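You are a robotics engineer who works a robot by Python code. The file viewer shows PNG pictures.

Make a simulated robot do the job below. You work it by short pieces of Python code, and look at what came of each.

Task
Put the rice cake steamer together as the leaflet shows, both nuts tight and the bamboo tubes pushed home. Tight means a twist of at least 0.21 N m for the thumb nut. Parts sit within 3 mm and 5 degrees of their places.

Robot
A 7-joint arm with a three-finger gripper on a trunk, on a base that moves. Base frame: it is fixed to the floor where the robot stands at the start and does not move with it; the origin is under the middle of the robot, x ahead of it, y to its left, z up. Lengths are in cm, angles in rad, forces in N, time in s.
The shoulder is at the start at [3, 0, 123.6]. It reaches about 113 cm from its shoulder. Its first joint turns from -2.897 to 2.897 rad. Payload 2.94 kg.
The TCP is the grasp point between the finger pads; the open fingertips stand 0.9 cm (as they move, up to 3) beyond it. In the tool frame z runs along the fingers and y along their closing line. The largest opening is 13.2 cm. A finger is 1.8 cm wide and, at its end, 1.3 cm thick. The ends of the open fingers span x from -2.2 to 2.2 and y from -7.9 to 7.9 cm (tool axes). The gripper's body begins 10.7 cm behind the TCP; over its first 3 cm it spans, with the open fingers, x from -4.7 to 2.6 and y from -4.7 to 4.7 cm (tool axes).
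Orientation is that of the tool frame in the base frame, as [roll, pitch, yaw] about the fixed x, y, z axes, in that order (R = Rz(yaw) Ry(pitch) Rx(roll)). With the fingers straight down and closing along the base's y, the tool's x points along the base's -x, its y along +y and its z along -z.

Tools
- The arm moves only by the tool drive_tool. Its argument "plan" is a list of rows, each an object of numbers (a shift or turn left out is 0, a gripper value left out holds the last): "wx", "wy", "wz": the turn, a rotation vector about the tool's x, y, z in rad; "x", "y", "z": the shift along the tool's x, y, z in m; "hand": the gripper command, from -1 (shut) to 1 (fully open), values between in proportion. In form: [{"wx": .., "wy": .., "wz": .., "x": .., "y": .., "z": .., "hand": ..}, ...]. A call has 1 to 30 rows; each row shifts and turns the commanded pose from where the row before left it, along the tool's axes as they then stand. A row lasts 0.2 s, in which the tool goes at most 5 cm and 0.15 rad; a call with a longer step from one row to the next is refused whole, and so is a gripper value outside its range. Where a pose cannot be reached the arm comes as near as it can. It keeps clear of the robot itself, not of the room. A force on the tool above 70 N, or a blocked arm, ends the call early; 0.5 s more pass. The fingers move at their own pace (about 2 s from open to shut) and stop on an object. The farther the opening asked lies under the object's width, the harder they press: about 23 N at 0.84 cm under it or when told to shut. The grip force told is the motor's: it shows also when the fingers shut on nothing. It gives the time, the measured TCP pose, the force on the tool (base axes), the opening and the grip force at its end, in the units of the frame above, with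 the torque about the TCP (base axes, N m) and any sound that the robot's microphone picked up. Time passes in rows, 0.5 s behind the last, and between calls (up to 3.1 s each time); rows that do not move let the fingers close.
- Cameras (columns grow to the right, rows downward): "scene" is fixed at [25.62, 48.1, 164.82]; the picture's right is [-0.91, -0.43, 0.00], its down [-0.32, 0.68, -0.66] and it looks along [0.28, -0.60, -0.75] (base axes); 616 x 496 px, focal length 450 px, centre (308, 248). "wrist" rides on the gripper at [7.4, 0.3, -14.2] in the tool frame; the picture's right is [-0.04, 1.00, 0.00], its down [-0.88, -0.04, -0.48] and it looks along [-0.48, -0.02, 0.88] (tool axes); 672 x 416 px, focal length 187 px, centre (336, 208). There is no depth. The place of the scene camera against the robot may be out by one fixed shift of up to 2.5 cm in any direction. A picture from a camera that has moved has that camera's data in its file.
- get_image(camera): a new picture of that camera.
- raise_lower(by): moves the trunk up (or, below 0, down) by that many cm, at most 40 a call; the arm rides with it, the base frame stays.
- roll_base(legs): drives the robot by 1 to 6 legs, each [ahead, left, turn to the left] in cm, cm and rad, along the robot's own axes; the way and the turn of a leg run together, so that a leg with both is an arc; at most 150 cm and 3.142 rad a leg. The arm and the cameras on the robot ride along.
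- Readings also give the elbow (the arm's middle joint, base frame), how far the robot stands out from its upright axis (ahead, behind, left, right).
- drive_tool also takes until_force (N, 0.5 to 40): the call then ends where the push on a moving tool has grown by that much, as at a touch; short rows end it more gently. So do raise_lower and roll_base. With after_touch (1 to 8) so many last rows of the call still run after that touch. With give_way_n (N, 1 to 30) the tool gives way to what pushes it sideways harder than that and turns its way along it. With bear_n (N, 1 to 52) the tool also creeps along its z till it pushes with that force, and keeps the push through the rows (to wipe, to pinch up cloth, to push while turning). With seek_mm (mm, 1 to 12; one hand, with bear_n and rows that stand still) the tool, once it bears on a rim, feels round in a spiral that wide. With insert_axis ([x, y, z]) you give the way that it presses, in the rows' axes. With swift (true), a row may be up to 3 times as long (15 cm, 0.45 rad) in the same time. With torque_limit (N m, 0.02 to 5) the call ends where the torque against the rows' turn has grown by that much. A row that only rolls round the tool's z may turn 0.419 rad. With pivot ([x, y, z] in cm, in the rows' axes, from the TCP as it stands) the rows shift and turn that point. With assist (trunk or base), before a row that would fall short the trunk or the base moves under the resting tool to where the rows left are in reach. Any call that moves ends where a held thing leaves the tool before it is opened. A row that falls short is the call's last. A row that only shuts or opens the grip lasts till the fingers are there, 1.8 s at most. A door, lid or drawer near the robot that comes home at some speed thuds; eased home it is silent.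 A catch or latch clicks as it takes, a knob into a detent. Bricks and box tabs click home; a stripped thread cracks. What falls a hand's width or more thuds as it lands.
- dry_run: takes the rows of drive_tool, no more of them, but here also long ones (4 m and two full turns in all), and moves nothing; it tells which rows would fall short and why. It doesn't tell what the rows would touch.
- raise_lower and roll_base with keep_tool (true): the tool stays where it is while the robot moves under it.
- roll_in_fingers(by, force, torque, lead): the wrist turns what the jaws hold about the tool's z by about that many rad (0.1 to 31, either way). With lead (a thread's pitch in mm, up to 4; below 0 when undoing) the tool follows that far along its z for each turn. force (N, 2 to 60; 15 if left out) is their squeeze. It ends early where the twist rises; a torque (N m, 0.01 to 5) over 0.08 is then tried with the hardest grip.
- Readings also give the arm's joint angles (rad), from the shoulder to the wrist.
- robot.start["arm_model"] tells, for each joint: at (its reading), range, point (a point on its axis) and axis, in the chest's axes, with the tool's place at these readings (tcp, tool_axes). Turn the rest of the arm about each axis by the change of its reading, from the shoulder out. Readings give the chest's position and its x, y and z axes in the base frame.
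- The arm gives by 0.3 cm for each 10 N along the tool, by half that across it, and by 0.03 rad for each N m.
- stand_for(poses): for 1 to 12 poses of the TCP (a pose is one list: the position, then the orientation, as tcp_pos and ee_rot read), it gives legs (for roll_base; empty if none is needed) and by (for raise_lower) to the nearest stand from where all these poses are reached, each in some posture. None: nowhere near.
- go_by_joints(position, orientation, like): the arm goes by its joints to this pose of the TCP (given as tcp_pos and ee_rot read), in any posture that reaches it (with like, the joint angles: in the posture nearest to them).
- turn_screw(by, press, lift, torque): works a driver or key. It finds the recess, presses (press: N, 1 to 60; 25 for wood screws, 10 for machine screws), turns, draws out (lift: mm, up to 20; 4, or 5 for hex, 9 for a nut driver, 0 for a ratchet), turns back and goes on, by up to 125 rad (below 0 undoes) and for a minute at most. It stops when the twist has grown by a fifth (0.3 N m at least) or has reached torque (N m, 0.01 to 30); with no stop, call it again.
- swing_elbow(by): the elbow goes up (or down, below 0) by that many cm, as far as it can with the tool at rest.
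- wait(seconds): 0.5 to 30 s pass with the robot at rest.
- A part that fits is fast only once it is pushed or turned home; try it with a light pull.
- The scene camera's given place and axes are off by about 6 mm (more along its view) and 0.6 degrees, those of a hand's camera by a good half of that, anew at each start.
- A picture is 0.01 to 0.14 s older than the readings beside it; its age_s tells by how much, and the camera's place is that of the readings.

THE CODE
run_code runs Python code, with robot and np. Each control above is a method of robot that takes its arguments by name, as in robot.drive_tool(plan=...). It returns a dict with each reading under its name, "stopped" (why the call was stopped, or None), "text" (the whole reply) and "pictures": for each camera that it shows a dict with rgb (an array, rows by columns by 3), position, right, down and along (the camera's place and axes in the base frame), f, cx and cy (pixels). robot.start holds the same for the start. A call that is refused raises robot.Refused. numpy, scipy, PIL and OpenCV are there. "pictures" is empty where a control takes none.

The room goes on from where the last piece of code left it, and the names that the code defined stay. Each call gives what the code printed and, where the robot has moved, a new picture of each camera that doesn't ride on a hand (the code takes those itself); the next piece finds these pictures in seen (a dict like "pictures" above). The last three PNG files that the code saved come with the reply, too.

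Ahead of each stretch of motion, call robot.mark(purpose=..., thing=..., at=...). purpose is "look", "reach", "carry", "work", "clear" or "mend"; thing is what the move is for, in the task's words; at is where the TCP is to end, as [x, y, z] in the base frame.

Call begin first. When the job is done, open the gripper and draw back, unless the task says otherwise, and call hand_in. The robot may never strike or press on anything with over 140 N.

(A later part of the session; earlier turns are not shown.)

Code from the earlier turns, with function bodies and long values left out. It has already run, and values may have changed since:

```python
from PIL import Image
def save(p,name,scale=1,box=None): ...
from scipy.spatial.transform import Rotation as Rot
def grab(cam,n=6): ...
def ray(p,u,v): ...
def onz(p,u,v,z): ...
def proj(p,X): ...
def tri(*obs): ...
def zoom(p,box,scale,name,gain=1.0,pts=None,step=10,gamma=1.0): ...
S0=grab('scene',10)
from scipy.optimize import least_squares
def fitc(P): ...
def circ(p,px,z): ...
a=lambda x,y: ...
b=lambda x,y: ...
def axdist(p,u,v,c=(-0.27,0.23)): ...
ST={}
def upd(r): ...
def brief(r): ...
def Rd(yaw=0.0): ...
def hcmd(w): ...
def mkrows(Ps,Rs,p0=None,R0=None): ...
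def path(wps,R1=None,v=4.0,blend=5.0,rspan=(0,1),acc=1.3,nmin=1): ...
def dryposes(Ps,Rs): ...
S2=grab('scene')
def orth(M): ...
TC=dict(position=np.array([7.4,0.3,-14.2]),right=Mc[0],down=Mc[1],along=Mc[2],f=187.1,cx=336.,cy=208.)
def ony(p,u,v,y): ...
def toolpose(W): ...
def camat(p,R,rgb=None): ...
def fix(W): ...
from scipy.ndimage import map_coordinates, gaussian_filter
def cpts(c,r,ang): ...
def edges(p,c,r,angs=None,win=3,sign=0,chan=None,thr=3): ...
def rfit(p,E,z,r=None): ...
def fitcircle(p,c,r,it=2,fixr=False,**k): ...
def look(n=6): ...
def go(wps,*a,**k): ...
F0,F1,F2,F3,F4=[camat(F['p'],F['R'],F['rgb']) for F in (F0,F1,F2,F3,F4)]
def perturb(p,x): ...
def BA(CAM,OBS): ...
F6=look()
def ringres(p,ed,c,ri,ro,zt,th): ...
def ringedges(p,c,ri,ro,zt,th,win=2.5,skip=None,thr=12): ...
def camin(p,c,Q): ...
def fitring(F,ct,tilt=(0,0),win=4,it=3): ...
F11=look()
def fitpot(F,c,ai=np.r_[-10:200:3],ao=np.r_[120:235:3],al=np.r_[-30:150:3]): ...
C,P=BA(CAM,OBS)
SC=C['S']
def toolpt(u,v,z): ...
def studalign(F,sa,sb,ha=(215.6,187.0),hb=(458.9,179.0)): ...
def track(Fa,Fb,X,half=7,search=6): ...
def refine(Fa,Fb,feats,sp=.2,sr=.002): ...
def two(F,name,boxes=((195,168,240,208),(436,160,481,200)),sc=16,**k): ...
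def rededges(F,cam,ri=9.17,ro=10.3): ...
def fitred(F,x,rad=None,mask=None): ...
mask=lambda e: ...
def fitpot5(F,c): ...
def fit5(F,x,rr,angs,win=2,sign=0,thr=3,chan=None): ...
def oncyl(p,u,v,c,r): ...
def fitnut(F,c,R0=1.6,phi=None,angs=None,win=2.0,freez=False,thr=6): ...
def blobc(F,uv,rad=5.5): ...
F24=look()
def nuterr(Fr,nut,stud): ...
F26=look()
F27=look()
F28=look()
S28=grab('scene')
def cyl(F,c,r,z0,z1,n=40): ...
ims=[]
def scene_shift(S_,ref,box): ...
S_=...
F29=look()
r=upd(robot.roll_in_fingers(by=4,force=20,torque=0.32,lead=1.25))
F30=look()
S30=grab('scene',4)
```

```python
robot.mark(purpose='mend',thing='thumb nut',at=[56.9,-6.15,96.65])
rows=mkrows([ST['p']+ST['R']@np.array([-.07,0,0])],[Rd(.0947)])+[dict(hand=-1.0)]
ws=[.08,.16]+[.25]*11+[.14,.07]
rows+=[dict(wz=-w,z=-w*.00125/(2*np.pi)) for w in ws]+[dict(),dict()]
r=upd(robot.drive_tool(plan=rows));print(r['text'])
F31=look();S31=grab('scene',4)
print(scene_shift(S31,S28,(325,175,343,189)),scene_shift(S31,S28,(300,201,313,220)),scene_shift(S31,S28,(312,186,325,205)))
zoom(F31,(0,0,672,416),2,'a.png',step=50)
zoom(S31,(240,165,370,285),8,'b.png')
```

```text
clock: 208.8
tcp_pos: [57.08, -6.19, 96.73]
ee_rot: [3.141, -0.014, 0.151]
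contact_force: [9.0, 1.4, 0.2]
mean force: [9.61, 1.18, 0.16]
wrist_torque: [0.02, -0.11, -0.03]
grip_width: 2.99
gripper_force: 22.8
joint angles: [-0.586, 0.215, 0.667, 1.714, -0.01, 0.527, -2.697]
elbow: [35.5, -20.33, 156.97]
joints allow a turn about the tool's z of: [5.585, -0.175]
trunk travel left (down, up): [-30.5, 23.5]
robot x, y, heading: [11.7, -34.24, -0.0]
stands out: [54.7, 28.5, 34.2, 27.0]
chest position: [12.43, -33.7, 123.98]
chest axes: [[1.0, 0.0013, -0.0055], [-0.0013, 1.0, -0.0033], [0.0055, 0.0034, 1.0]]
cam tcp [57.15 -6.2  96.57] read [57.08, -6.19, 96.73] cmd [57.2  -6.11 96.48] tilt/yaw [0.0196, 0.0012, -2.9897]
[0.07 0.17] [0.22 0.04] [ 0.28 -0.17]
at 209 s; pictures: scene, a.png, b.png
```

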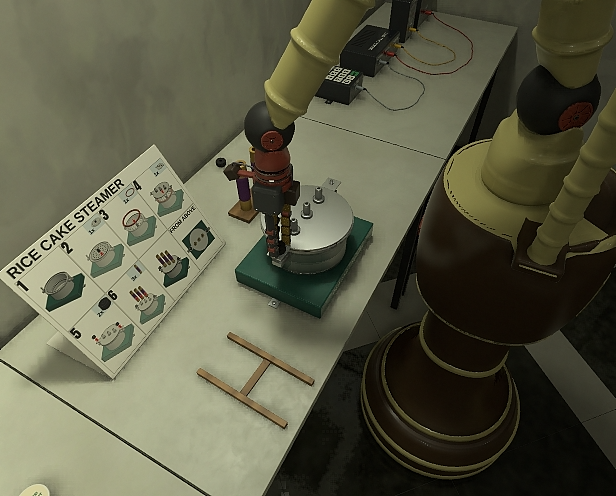

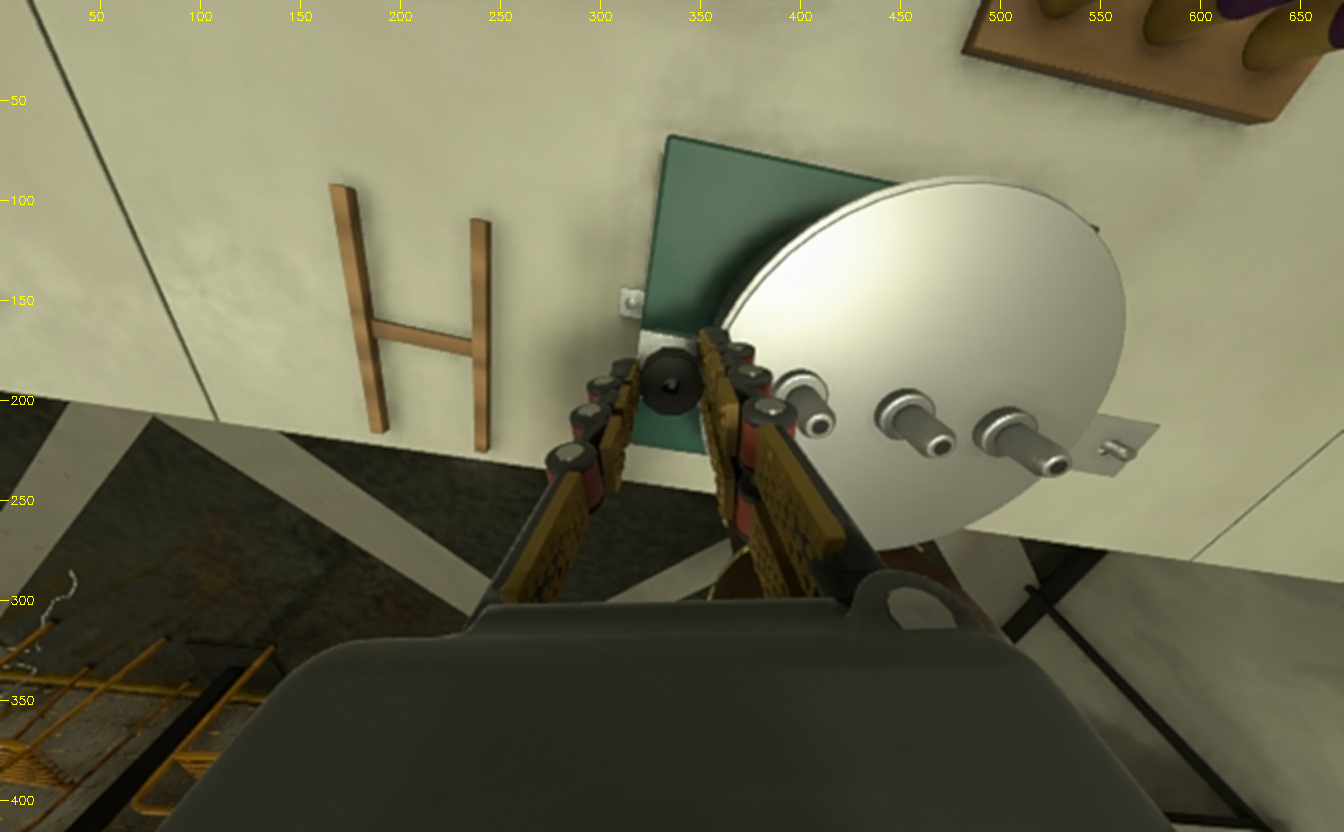

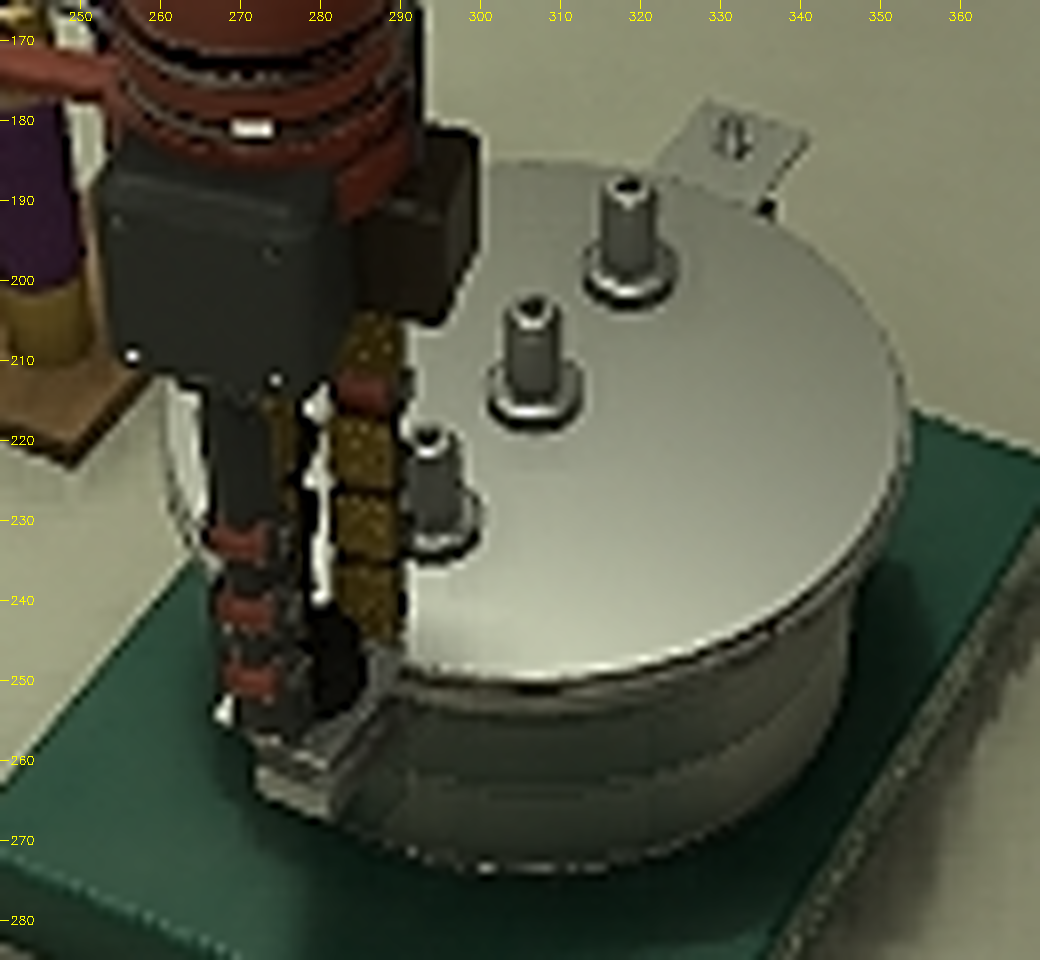

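```python
zoom(F27,(540,40,672,400),3.4,'a.png',step=20,gamma=.8)
zoom(F2,(0,230,672,330),2,'b.png',step=20,gamma=.8)
for F,px in ((F2,(100,269)),(F2,(336,272.5)),(F2,(460,275)),(F2,(650,277.5)),(F27,(662,90)),(F27,(645,185)),(F27,(620,330))): print(onz(F,*px,77.9))
print(tri((F27,629,187.6),(F2,447.8,263),(SC,220.8,160.7)))
zoom(S2,(150,0,350,200),6,'w.png',gamma=.7)
```

```text
[  96.84 -104.94   77.9 ]
[ 99.84 -60.67  77.9 ]
[101.63 -36.93  77.9 ]
[104.05  -0.02  77.9 ]
[102.22 -27.61  77.9 ]
[100.97 -45.57  77.9 ]
[  97.25 -102.87   77.9 ]
(array([ 96.11, -41.62,  79.99]), [array([-0.4, -0.1]), array([-0. , -0.5]), array([-0.2, -0.3])])
at 209 s; pictures: a.png, b.png, w.png
```

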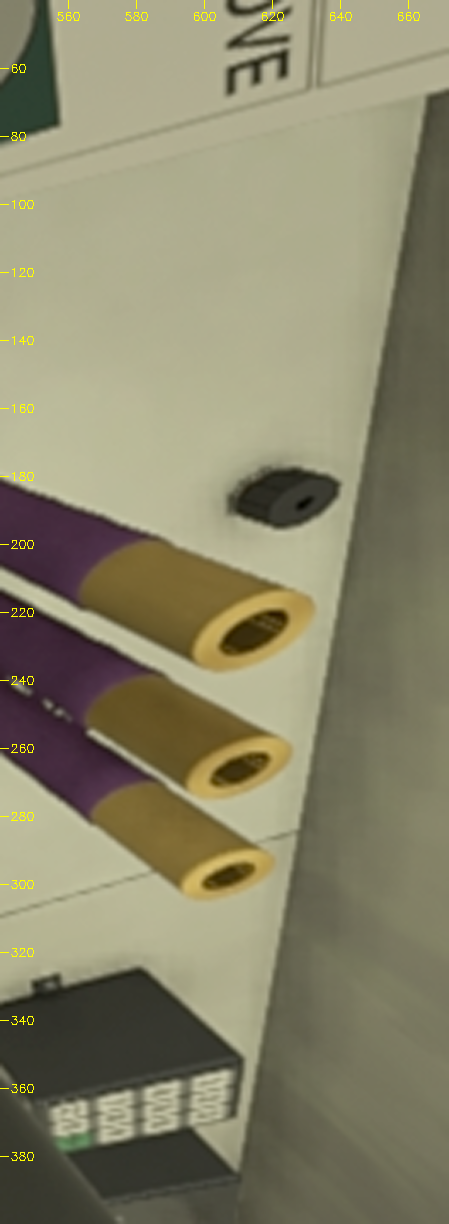

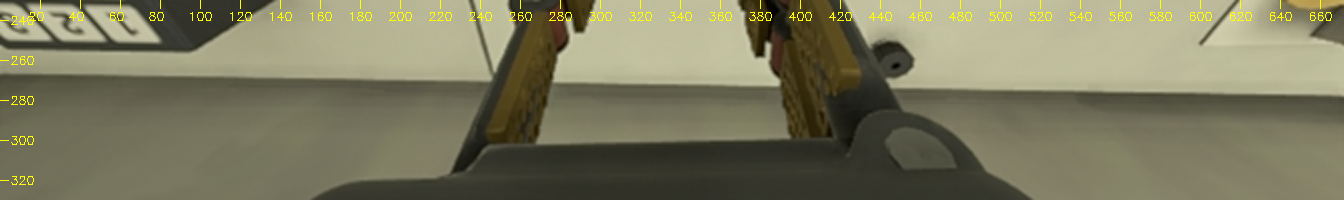

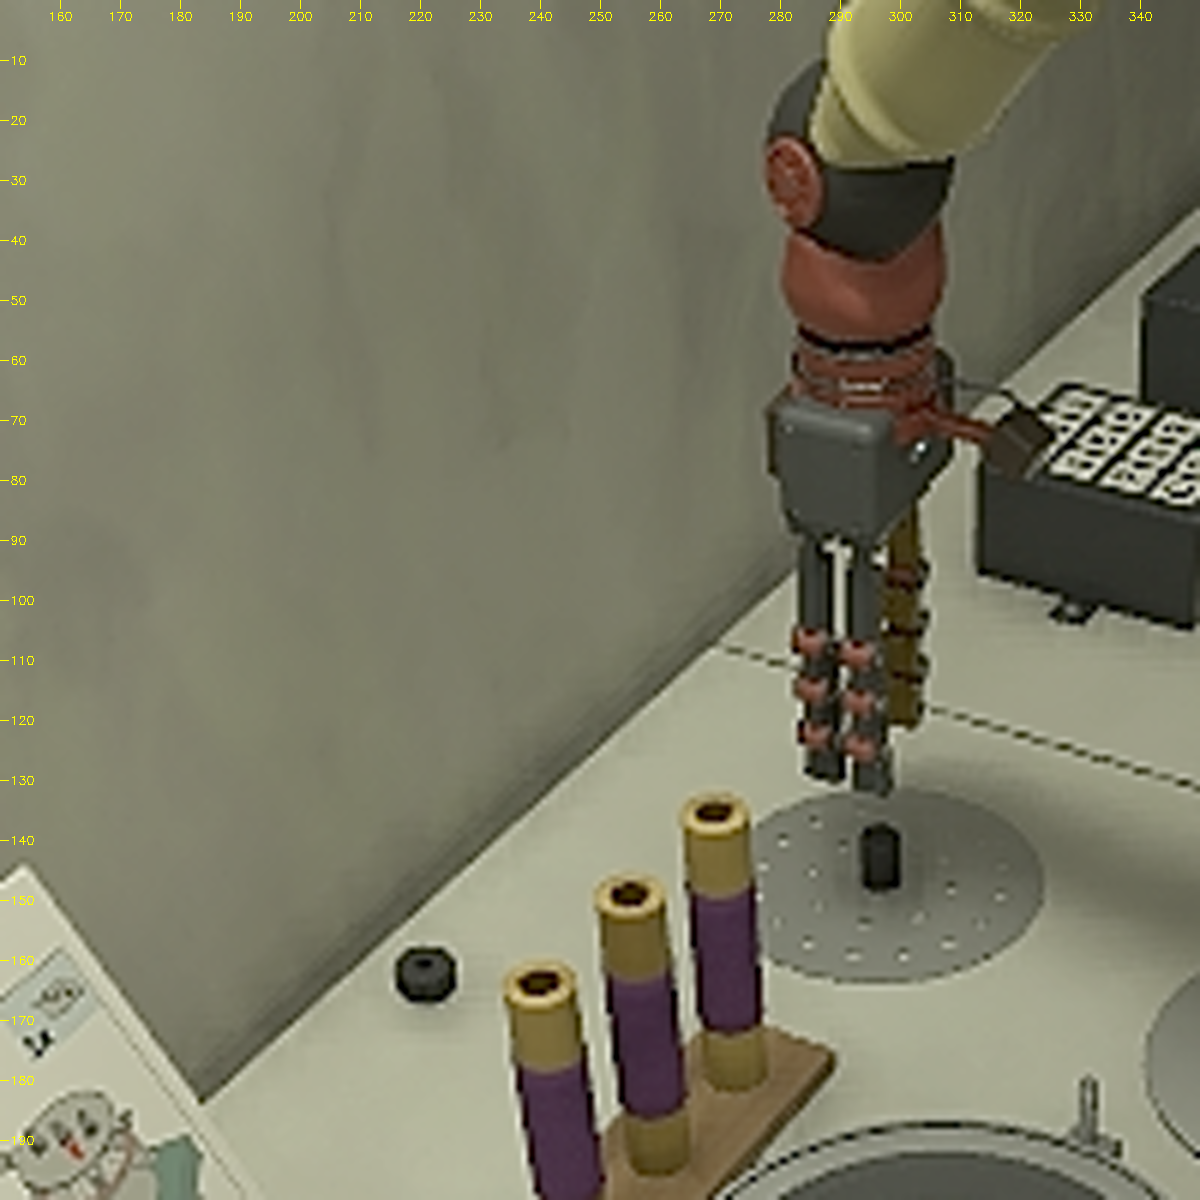

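```python
def wallimg(F,d,ys,zs):
    Y,Z=np.meshgrid(ys,zs);X=101.25+0.068*(Y+41.6)+d
    q=proj(F,np.stack([X,Y,Z],-1));g=np.log(F['rgb'].astype(float).mean(2)+1)
    ok=(q[...,0]>1)&(q[...,0]<g.shape[1]-2)&(q[...,1]>1)&(q[...,1]<g.shape[0]-2)
    v=map_coordinates(g,[q[...,1]-.5,q[...,0]-.5],order=1,mode='nearest')
    return gaussian_filter(v,1.2)-gaussian_filter(v,6),ok,q
SCw={**SC,'rgb':S0['rgb']}
ys=np.arange(-100,-20,.4);zs=np.arange(80,110,.4)
from scipy.ndimage import binary_erosion
for nm,F in (('27',F27),('2',F2),('3',F3)):
    out=[]
    for d in np.arange(-2,12.1,1):
        A,oa,qa=wallimg(SCw,d,ys,zs);B,ob,q=wallimg(F,d,ys,zs)
        if nm!='27': ob&=(q[...,0]>500+ (q[...,1]-310)*1.0)|(q[...,0]<170-(q[...,1]-310)*1.0)
        m=binary_erosion(oa&ob,iterations=10,border_value=1)&(abs(A)<.04)&(abs(B)<.04)
        out.append(round(np.corrcoef(A[m],B[m])[0,1],2) if m.sum()>50 else None)
    print(nm,m.sum(),[float(o) if o is not None else o for o in out])
A,oa,_=wallimg(SCw,2,ys,zs);B,ob,_=wallimg(F27,2,ys,zs)
Image.fromarray(np.clip(np.vstack([A*oa,B*ob])*3000+128,0,255).astype(np.uint8)).resize((1000,750)).save('a.png')
```

```text
27 0 [0.73, 0.8, 0.88, 0.9, 0.75, None, None, None, None, None, None, None, None, None, None]
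2 0 [0.39, 0.42, 0.64, 0.77, 0.63, 0.26, -0.11, -0.47, -0.52, 0.01, 0.13, -0.53, None, None, None]
3 0 [0.62, 0.77, 0.66, 0.8, 0.66, 0.41, 0.09, -0.31, -0.66, -0.2, None, None, None, None, None]
at 209 s; pictures: a.png
```

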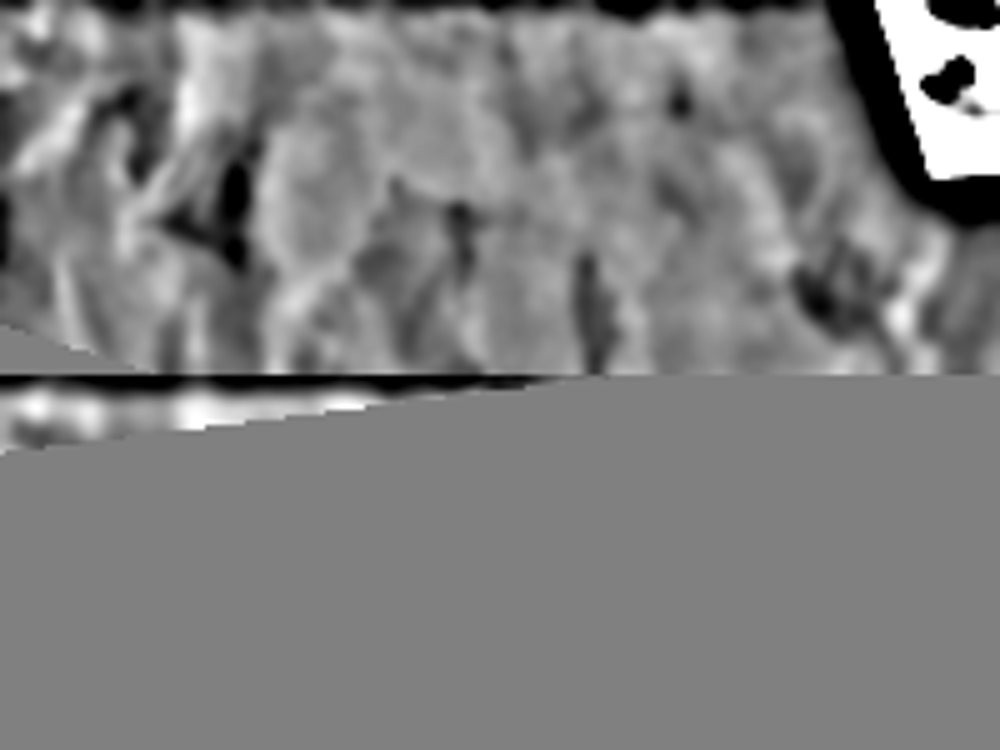

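```python
robot.mark(purpose='clear',thing='thumb nut',at=[57,-6.2,102])
r=upd(robot.drive_tool(plan=[dict(hand=hcmd(4.6))]));brief(r)
F32=look();print(blobc(F32,(336,192),6.5))
zoom(F32,(295,145,380,225),10,'a.png',gamma=.6,step=5)
LEAN=Rot.from_rotvec([0,-0.075,0]).as_matrix()
RB=LEAN@Rd(np.pi/2)
wps=[[57,-6.3,103.5],[72,-29,103.5],[93.5,-41.6,102],[95.4,-41.65,86.5]]
rows=path(wps,RB,blend=[3,9,7],rspan=(.06,.75));print(len(rows))
print(robot.dry_run(plan=mkrows([np.array(w,float) for w in wps+[[95.9,-41.65,81.6]]],[ST['R'],Rd(2.4),RB,RB,RB]))['text'])
robot.mark(purpose='reach',thing='thumb nut',at=[95.9,-41.65,81.7])
r=go(wps,RB,blend=[3,9,7],rspan=(.06,.75));print(r['stands out'],r['joint angles'],r['chest position'])
F33=look()
zoom(F33,(0,0,672,416),2,'w.png',step=50)
zoom(F33,(310,150,360,200),18,'b.png',gamma=.7,step=5)
```

```text
t 210.7 tcp [57.18, -6.29, 96.49] rot [3.142, -0.012, 0.155] F [0.6, 0.1, 0.1] M [0.03, 0.01, 0.05] w 4.56 gf 0.0 stop None
cam tcp [57.13 -6.24 96.55] read [57.18, -6.29, 96.49] cmd [57.2  -6.11 96.48] tilt/yaw [0.0186, -0.0001, -2.9856]
[334.35 195.95]
21
every row is in reach
t 215.3 tcp [94.84, -41.89, 85.97] rot [-3.082, -0.001, -1.573] F [0.1, 0.1, 0.9] M [-0.05, 0.0, 0.0] w 4.56 gf 0.1 stop None
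[87.3, 28.5, 27.3, 27.0] [0.099, 1.07, 0.328, 0.808, 0.007, 0.871, -1.67] [12.78, -34.25, 123.86]
cam tcp [ 94.88 -41.78  86.01] read [94.84, -41.89, 85.97] cmd [ 95.4  -41.65  86.5 ] tilt/yaw [-0.0441, -0.045, 1.5666]
at 215 s; pictures: scene, a.png, w.png, b.png
```

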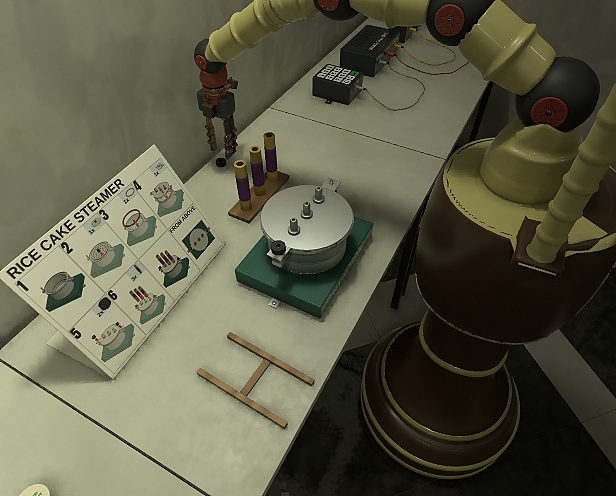

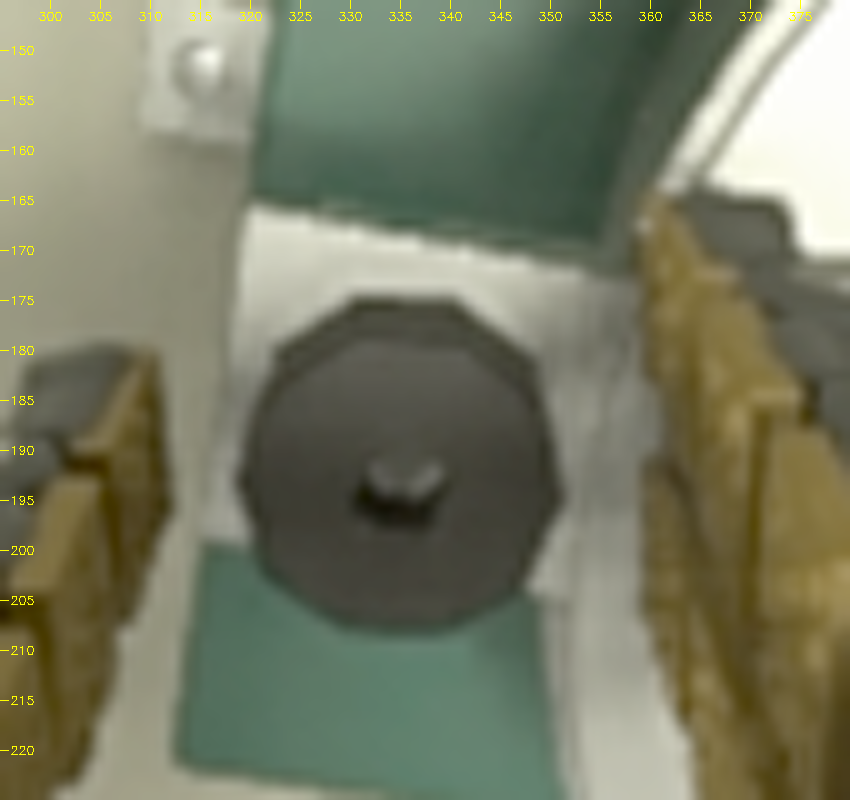

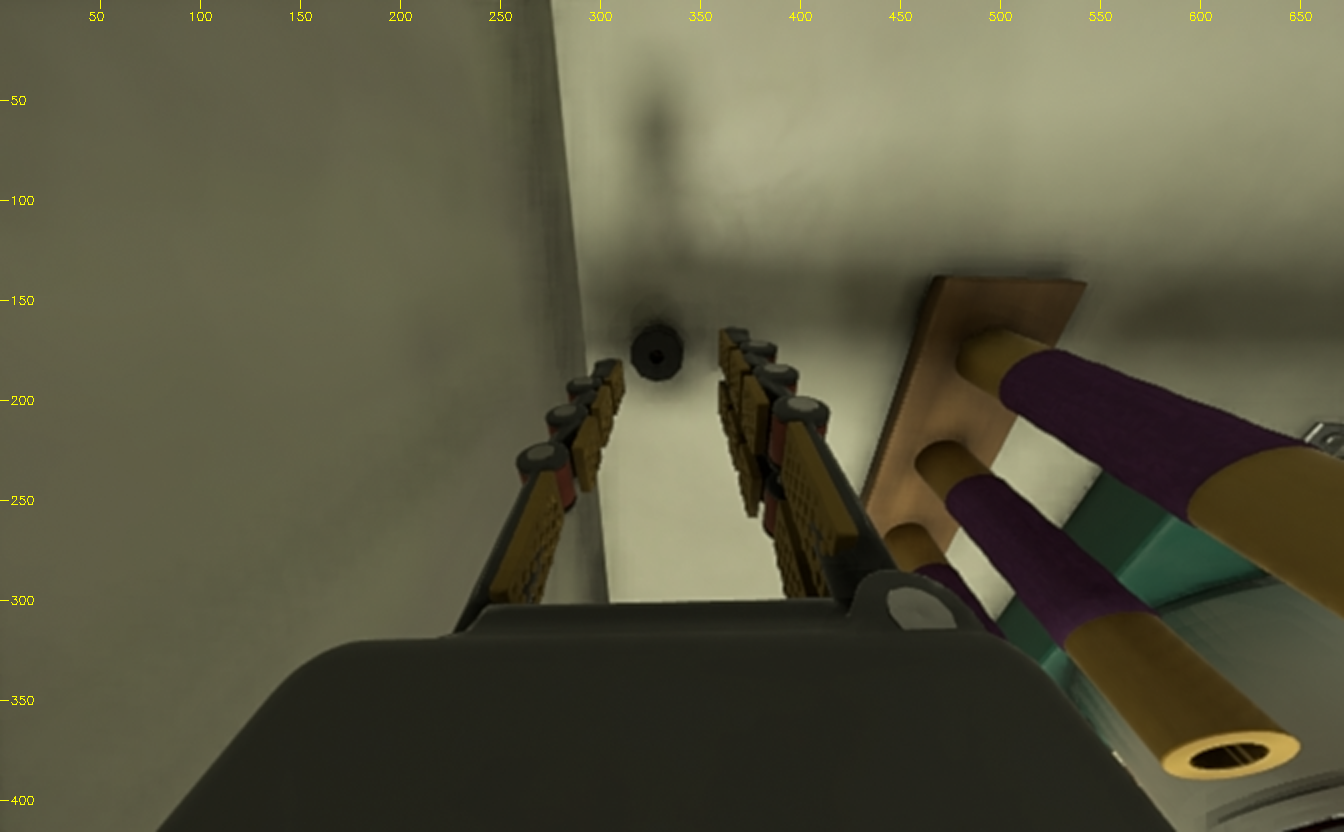

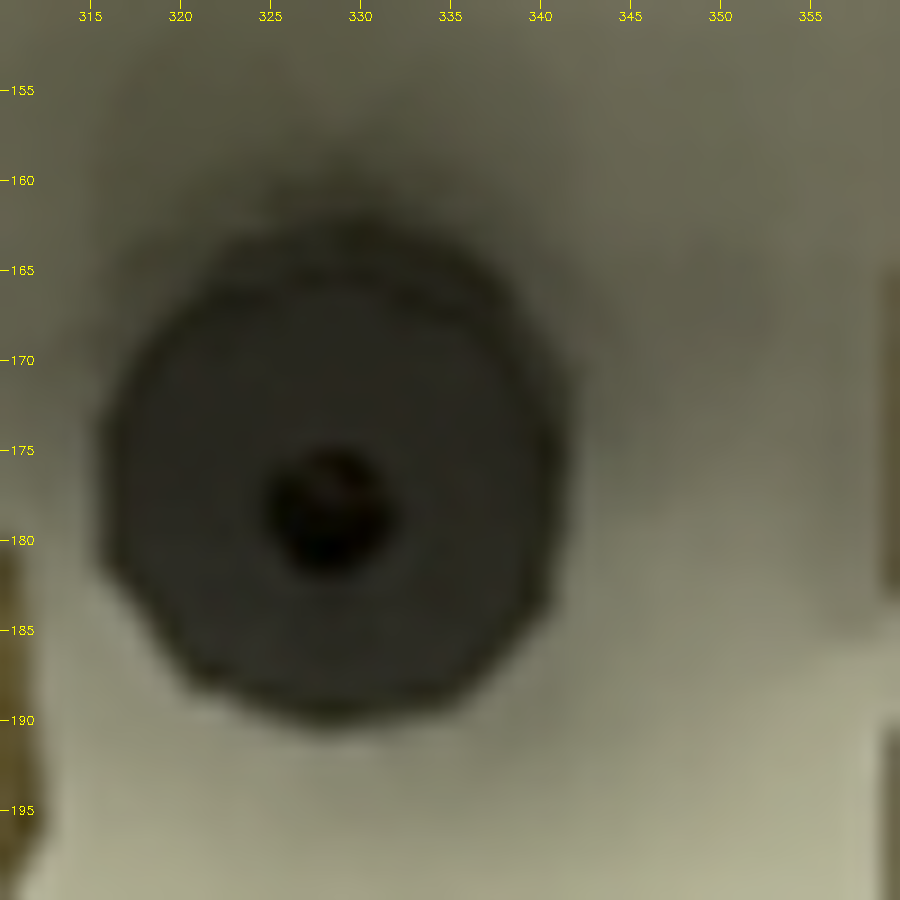

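```python
F33=look()
uv=blobc(F33,(328.3,178.4),6);print(uv)
X,res=tri((F33,*uv),(F27,629,187.6),(F2,447.8,263),(SC,220.8,160.7));print(X,res)
for z in (79.7,79.9):
    c0=onz(F33,*uv,z);cn,Rn,ph,e,E=fitnut(F33,c0,R0=1.58,angs=np.r_[-30:210:3]);print(c0,cn,round(Rn,3),round(ph,3),e)
print('tool z',F33['R'][:,2],'tool y',F33['R'][:,1])
print('edge',onz(F33,284,100,77.9),onz(F33,292,175,77.9))
print('rack corner',onz(F33,471,139.5,79.1),P['rackcorner2'],onz(F33,543.5,142,79.1),P['rackcorner'])
zoom(F33,(310,150,360,200),18,'b.png',gamma=.7,step=5,pts=E)
```

```text
cam tcp [ 94.88 -41.78  86.01] read [94.84, -41.89, 85.97] cmd [ 95.4  -41.65  86.5 ] tilt/yaw [-0.0441, -0.045, 1.5666]
[328.33 178.69]
[ 96.09 -41.63  79.99] [array([-0.2,  0.1]), array([-0.5, -0. ]), array([ 0. , -0.5]), array([-0.2, -0.3])]
[ 96.1  -41.53  79.7 ] [ 96.08 -41.57  79.7 ] 1.588 0.514 0.011
[ 96.07 -41.61  79.9 ] [ 96.06 -41.64  79.9 ] 1.572 0.514 0.01
tool z [ 0.06  0.   -1.  ] tool y [-1.    0.   -0.06]
edge [100.39 -49.65  77.9 ] [100.86 -41.51  77.9 ]
rack corner [ 81.13 -45.16  79.1 ] [ 80.98 -45.22  79.36] [ 73.97 -44.64  79.1 ] [ 74.2  -44.67  78.97]
at 215 s; pictures: b.png
```

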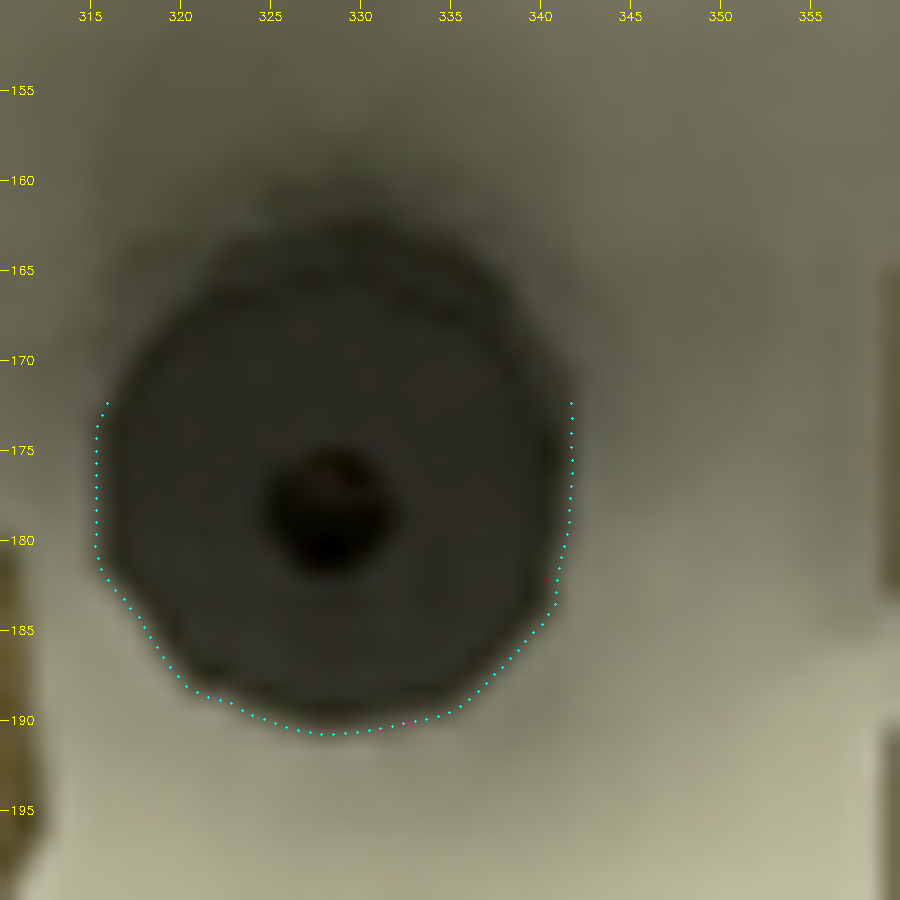

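```python
R1=Rot.from_euler('z',-.11).as_matrix()@ST['R']
g=np.array([96.07,-41.6,79.25])-R1@np.array([.05,0,2.6]);print(g)
r=go([g+R1@np.array([0,0,-1.8]),g],R1,hand=hcmd(4.2),v=1.2,acc=.7,blend=1.0,rspan=(0,.7),kw=dict(until_force=8));print(r['stands out'])
F34=look()
uv=blobc(F34,proj(F34,[96.07,-41.6,79.85]),6.5)
cn,Rn,ph,e,E=fitnut(F34,onz(F34,*uv,79.85),R0=1.58,angs=np.r_[-30:210:3]);print(uv,cn,Rn,ph,e,'tool',F34['R'].T@(cn-F34['p']),F34['R'].T@(cn-[0,0,.6]-F34['p']))
zoom(F34,(300,155,375,230),12,'a.png',gamma=.6,step=5,pts=[uv,proj(TC,[.05,0,2.0])])
```

```text
[ 95.93 -41.54  81.85]
t 218.3 tcp [95.77, -41.73, 81.89] rot [-3.081, 0.003, -1.678] F [0.9, -0.1, 0.0] M [0.02, 0.02, -0.02] w 4.22 gf 0.0 stop None
[88.2, 28.5, 27.3, 27.0]
cam tcp [ 95.85 -41.62  81.97] read [95.77, -41.73, 81.89] cmd [ 95.93 -41.54  81.85] tilt/yaw [-0.0476, -0.0482, 1.4625]
[334.44 190.31] [ 96.04 -41.72  79.85] 1.5849161317942704 0.5151243862194737 0.012 tool [ 0.09 -0.07  2.13] [ 0.1  -0.03  2.73]
at 218 s; pictures: scene, a.png
```

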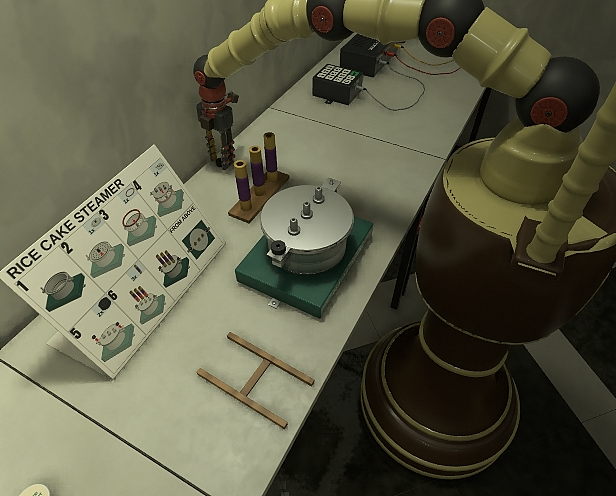

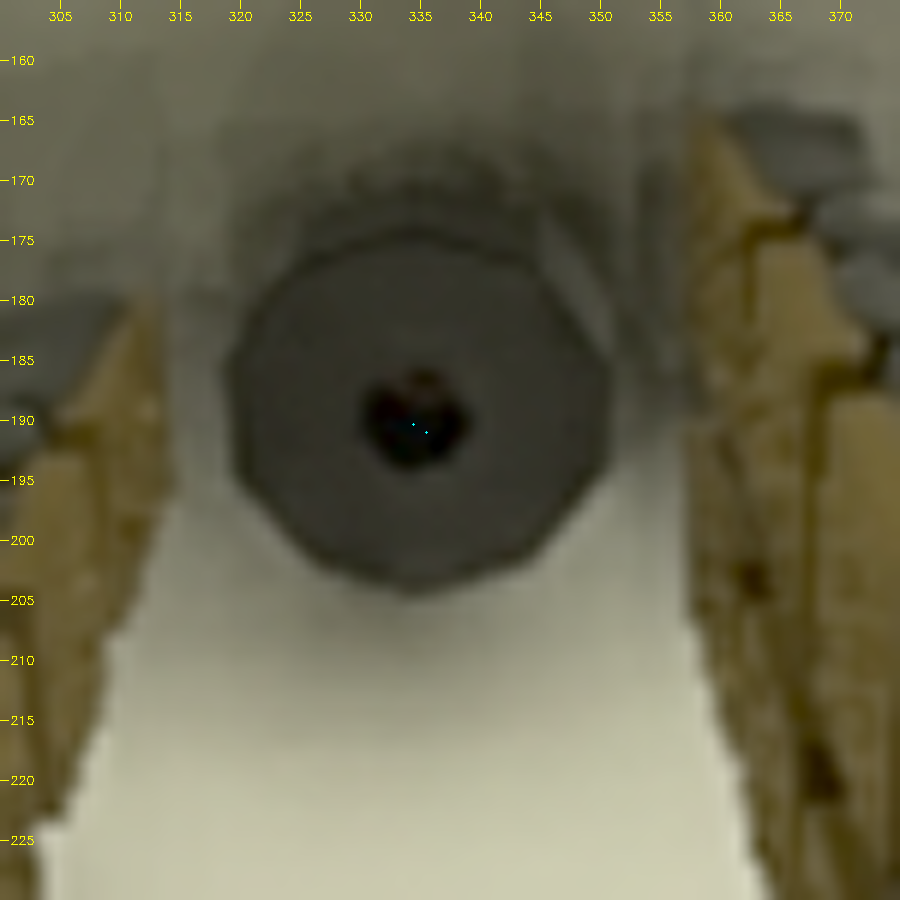

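```python
r=upd(robot.drive_tool(plan=[dict(hand=-1.0)]));brief(r)
F35=look();uv=blobc(F35,(335.5,190.5),6.5);print(uv)
assert 2.8<r['grip_width']<3.2
robot.mark(purpose='carry',thing='thumb nut',at=[55.35,-31.4,97.2])
r=go([[94.0,-41.5,103.5],[58.5,-30.3,103],[55.5,-29.8,99.0]],Rd(1.5),blend=[7,3],rspan=(.35,.85))
F36=look();uv=blobc(F36,(335.5,190.5),6.5);print(uv,r['joint angles'])
zoom(F36,(200,90,480,310),4.5,'w.png',gamma=.9)
zoom(F36,(295,135,380,215),12,'a.png',gamma=.7,step=5)
```

```text
t 219.4 tcp [95.88, -41.5, 82.01] rot [-3.077, -0.004, -1.685] F [0.0, 0.9, 0.4] M [-0.02, -0.01, -0.06] w 3.09 gf 22.0 stop None
cam tcp [ 95.88 -41.38  81.9 ] read [95.88, -41.5, 82.01] cmd [ 95.93 -41.54  81.85] tilt/yaw [-0.0542, -0.0404, 1.4561]
[335.39 190.42]
t 224.0 tcp [55.19, -30.07, 99.06] rot [-3.136, 0.001, -1.636] F [0.5, -0.1, 0.2] M [0.0, 0.03, 0.02] w 3.09 gf 23.0 stop None
cam tcp [ 55.23 -29.93  99.04] read [55.19, -30.07, 99.06] cmd [ 55.5 -29.8  99. ] tilt/yaw [0.001, -0.0033, 1.5047]
[335.3  191.54] [-0.099, -0.014, 0.719, 1.957, 0.003, 0.475, -1.407]
at 224 s; pictures: scene, w.png, a.png
```

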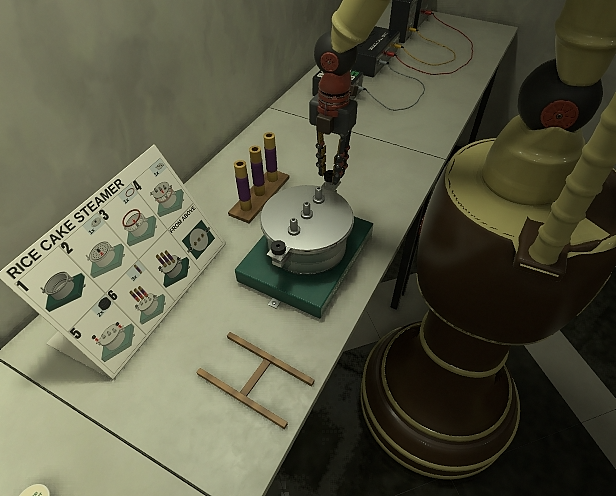

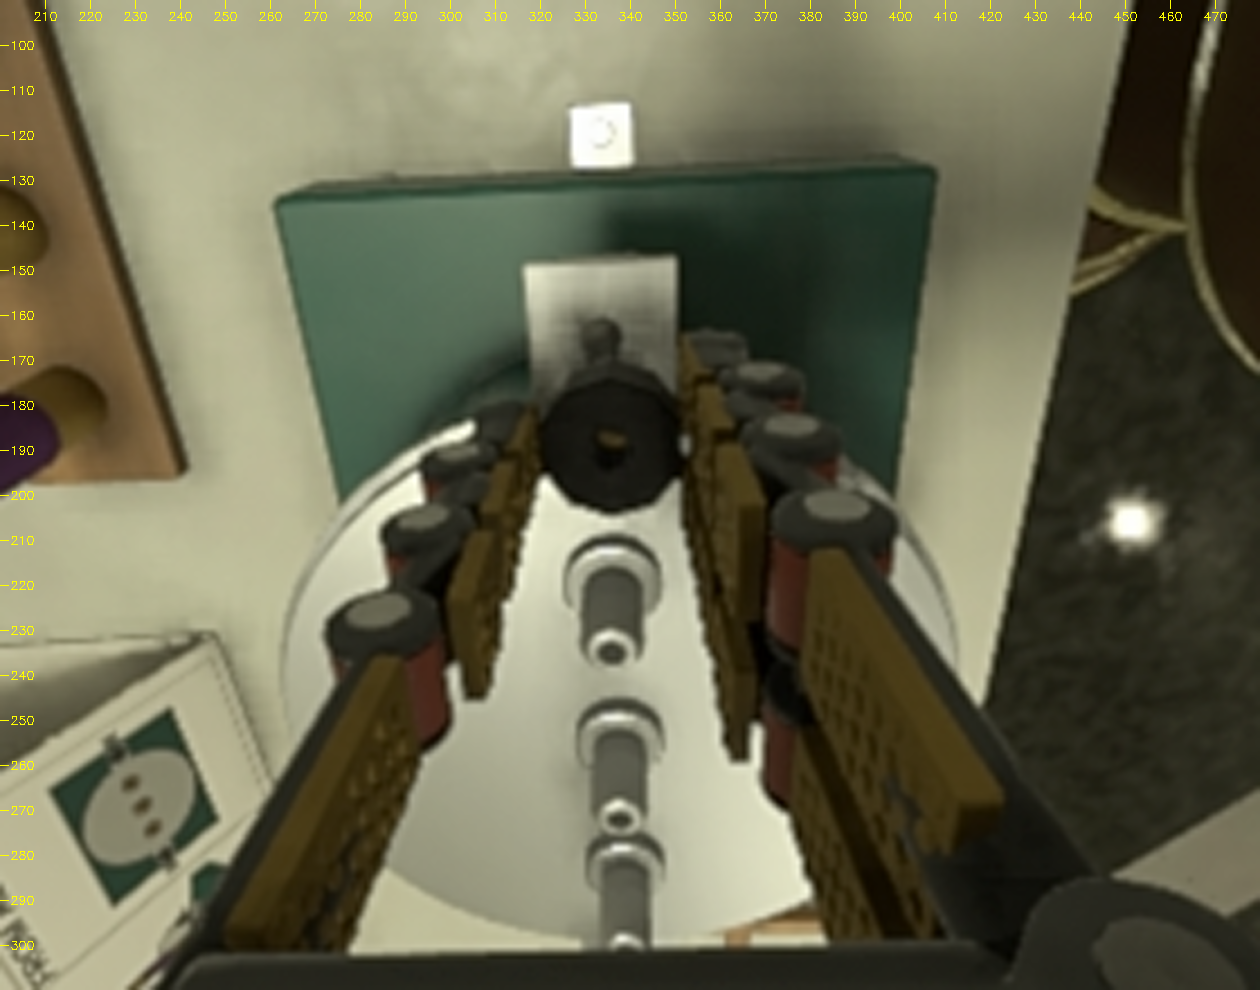

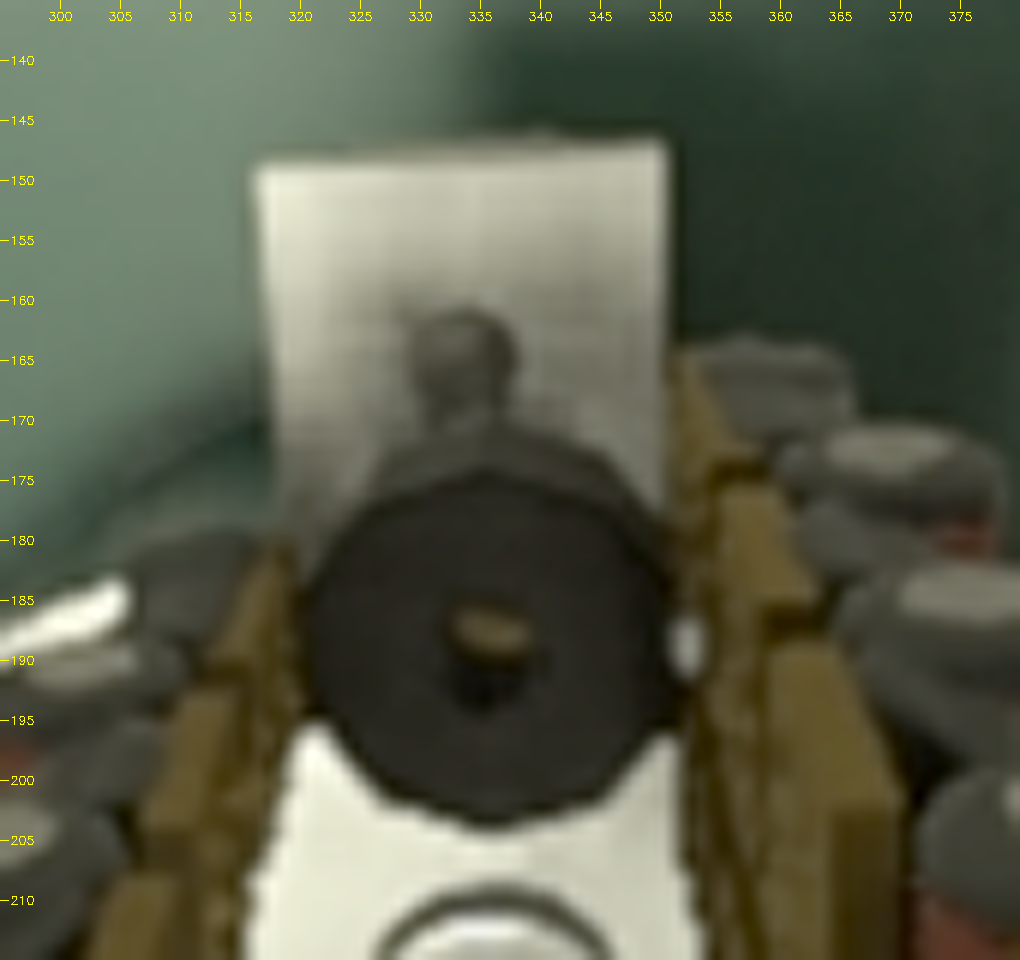

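```python
ims=[]
for F in (F24,F26,F35,F36):
    zoom(F,(314,165,358,210),16,'a.png',gamma=.5,gain=1.5,step=5);ims.append(np.array(Image.open('a.png')))
Image.fromarray(np.vstack([np.hstack(ims[:2]),np.hstack(ims[2:])])).save('a.png')
zoom(F36,(320,150,350,180),24,'b.png',step=5,gain=1.3)
for z in (93.6,93.75): print(onz(F36,333.5,167,z))
for z in (96,96.2):print([onz(F36,*px,z) for px in [(335.8,234.9),(337.8,271.8)]])
cl,rl,e,n,E=fitcircle(F36,[56.2,-18.6,92.75],10.57,win=3,it=3,angs=np.r_[-50:5:2,165:215:2,30:60:2]);print(cl,rl,e,n)
```

```text
[ 55.31 -31.28  93.6 ]
[ 55.3  -31.32  93.75]
[array([ 55.85, -24.14,  96.  ]), array([ 56.23, -18.29,  96.  ])]
[array([ 55.83, -24.29,  96.2 ]), array([ 56.21, -18.5 ,  96.2 ])]
[ 56.05 -18.72  92.75] 10.55201031518286 0.047 60
at 224 s; pictures: a.png, b.png
```

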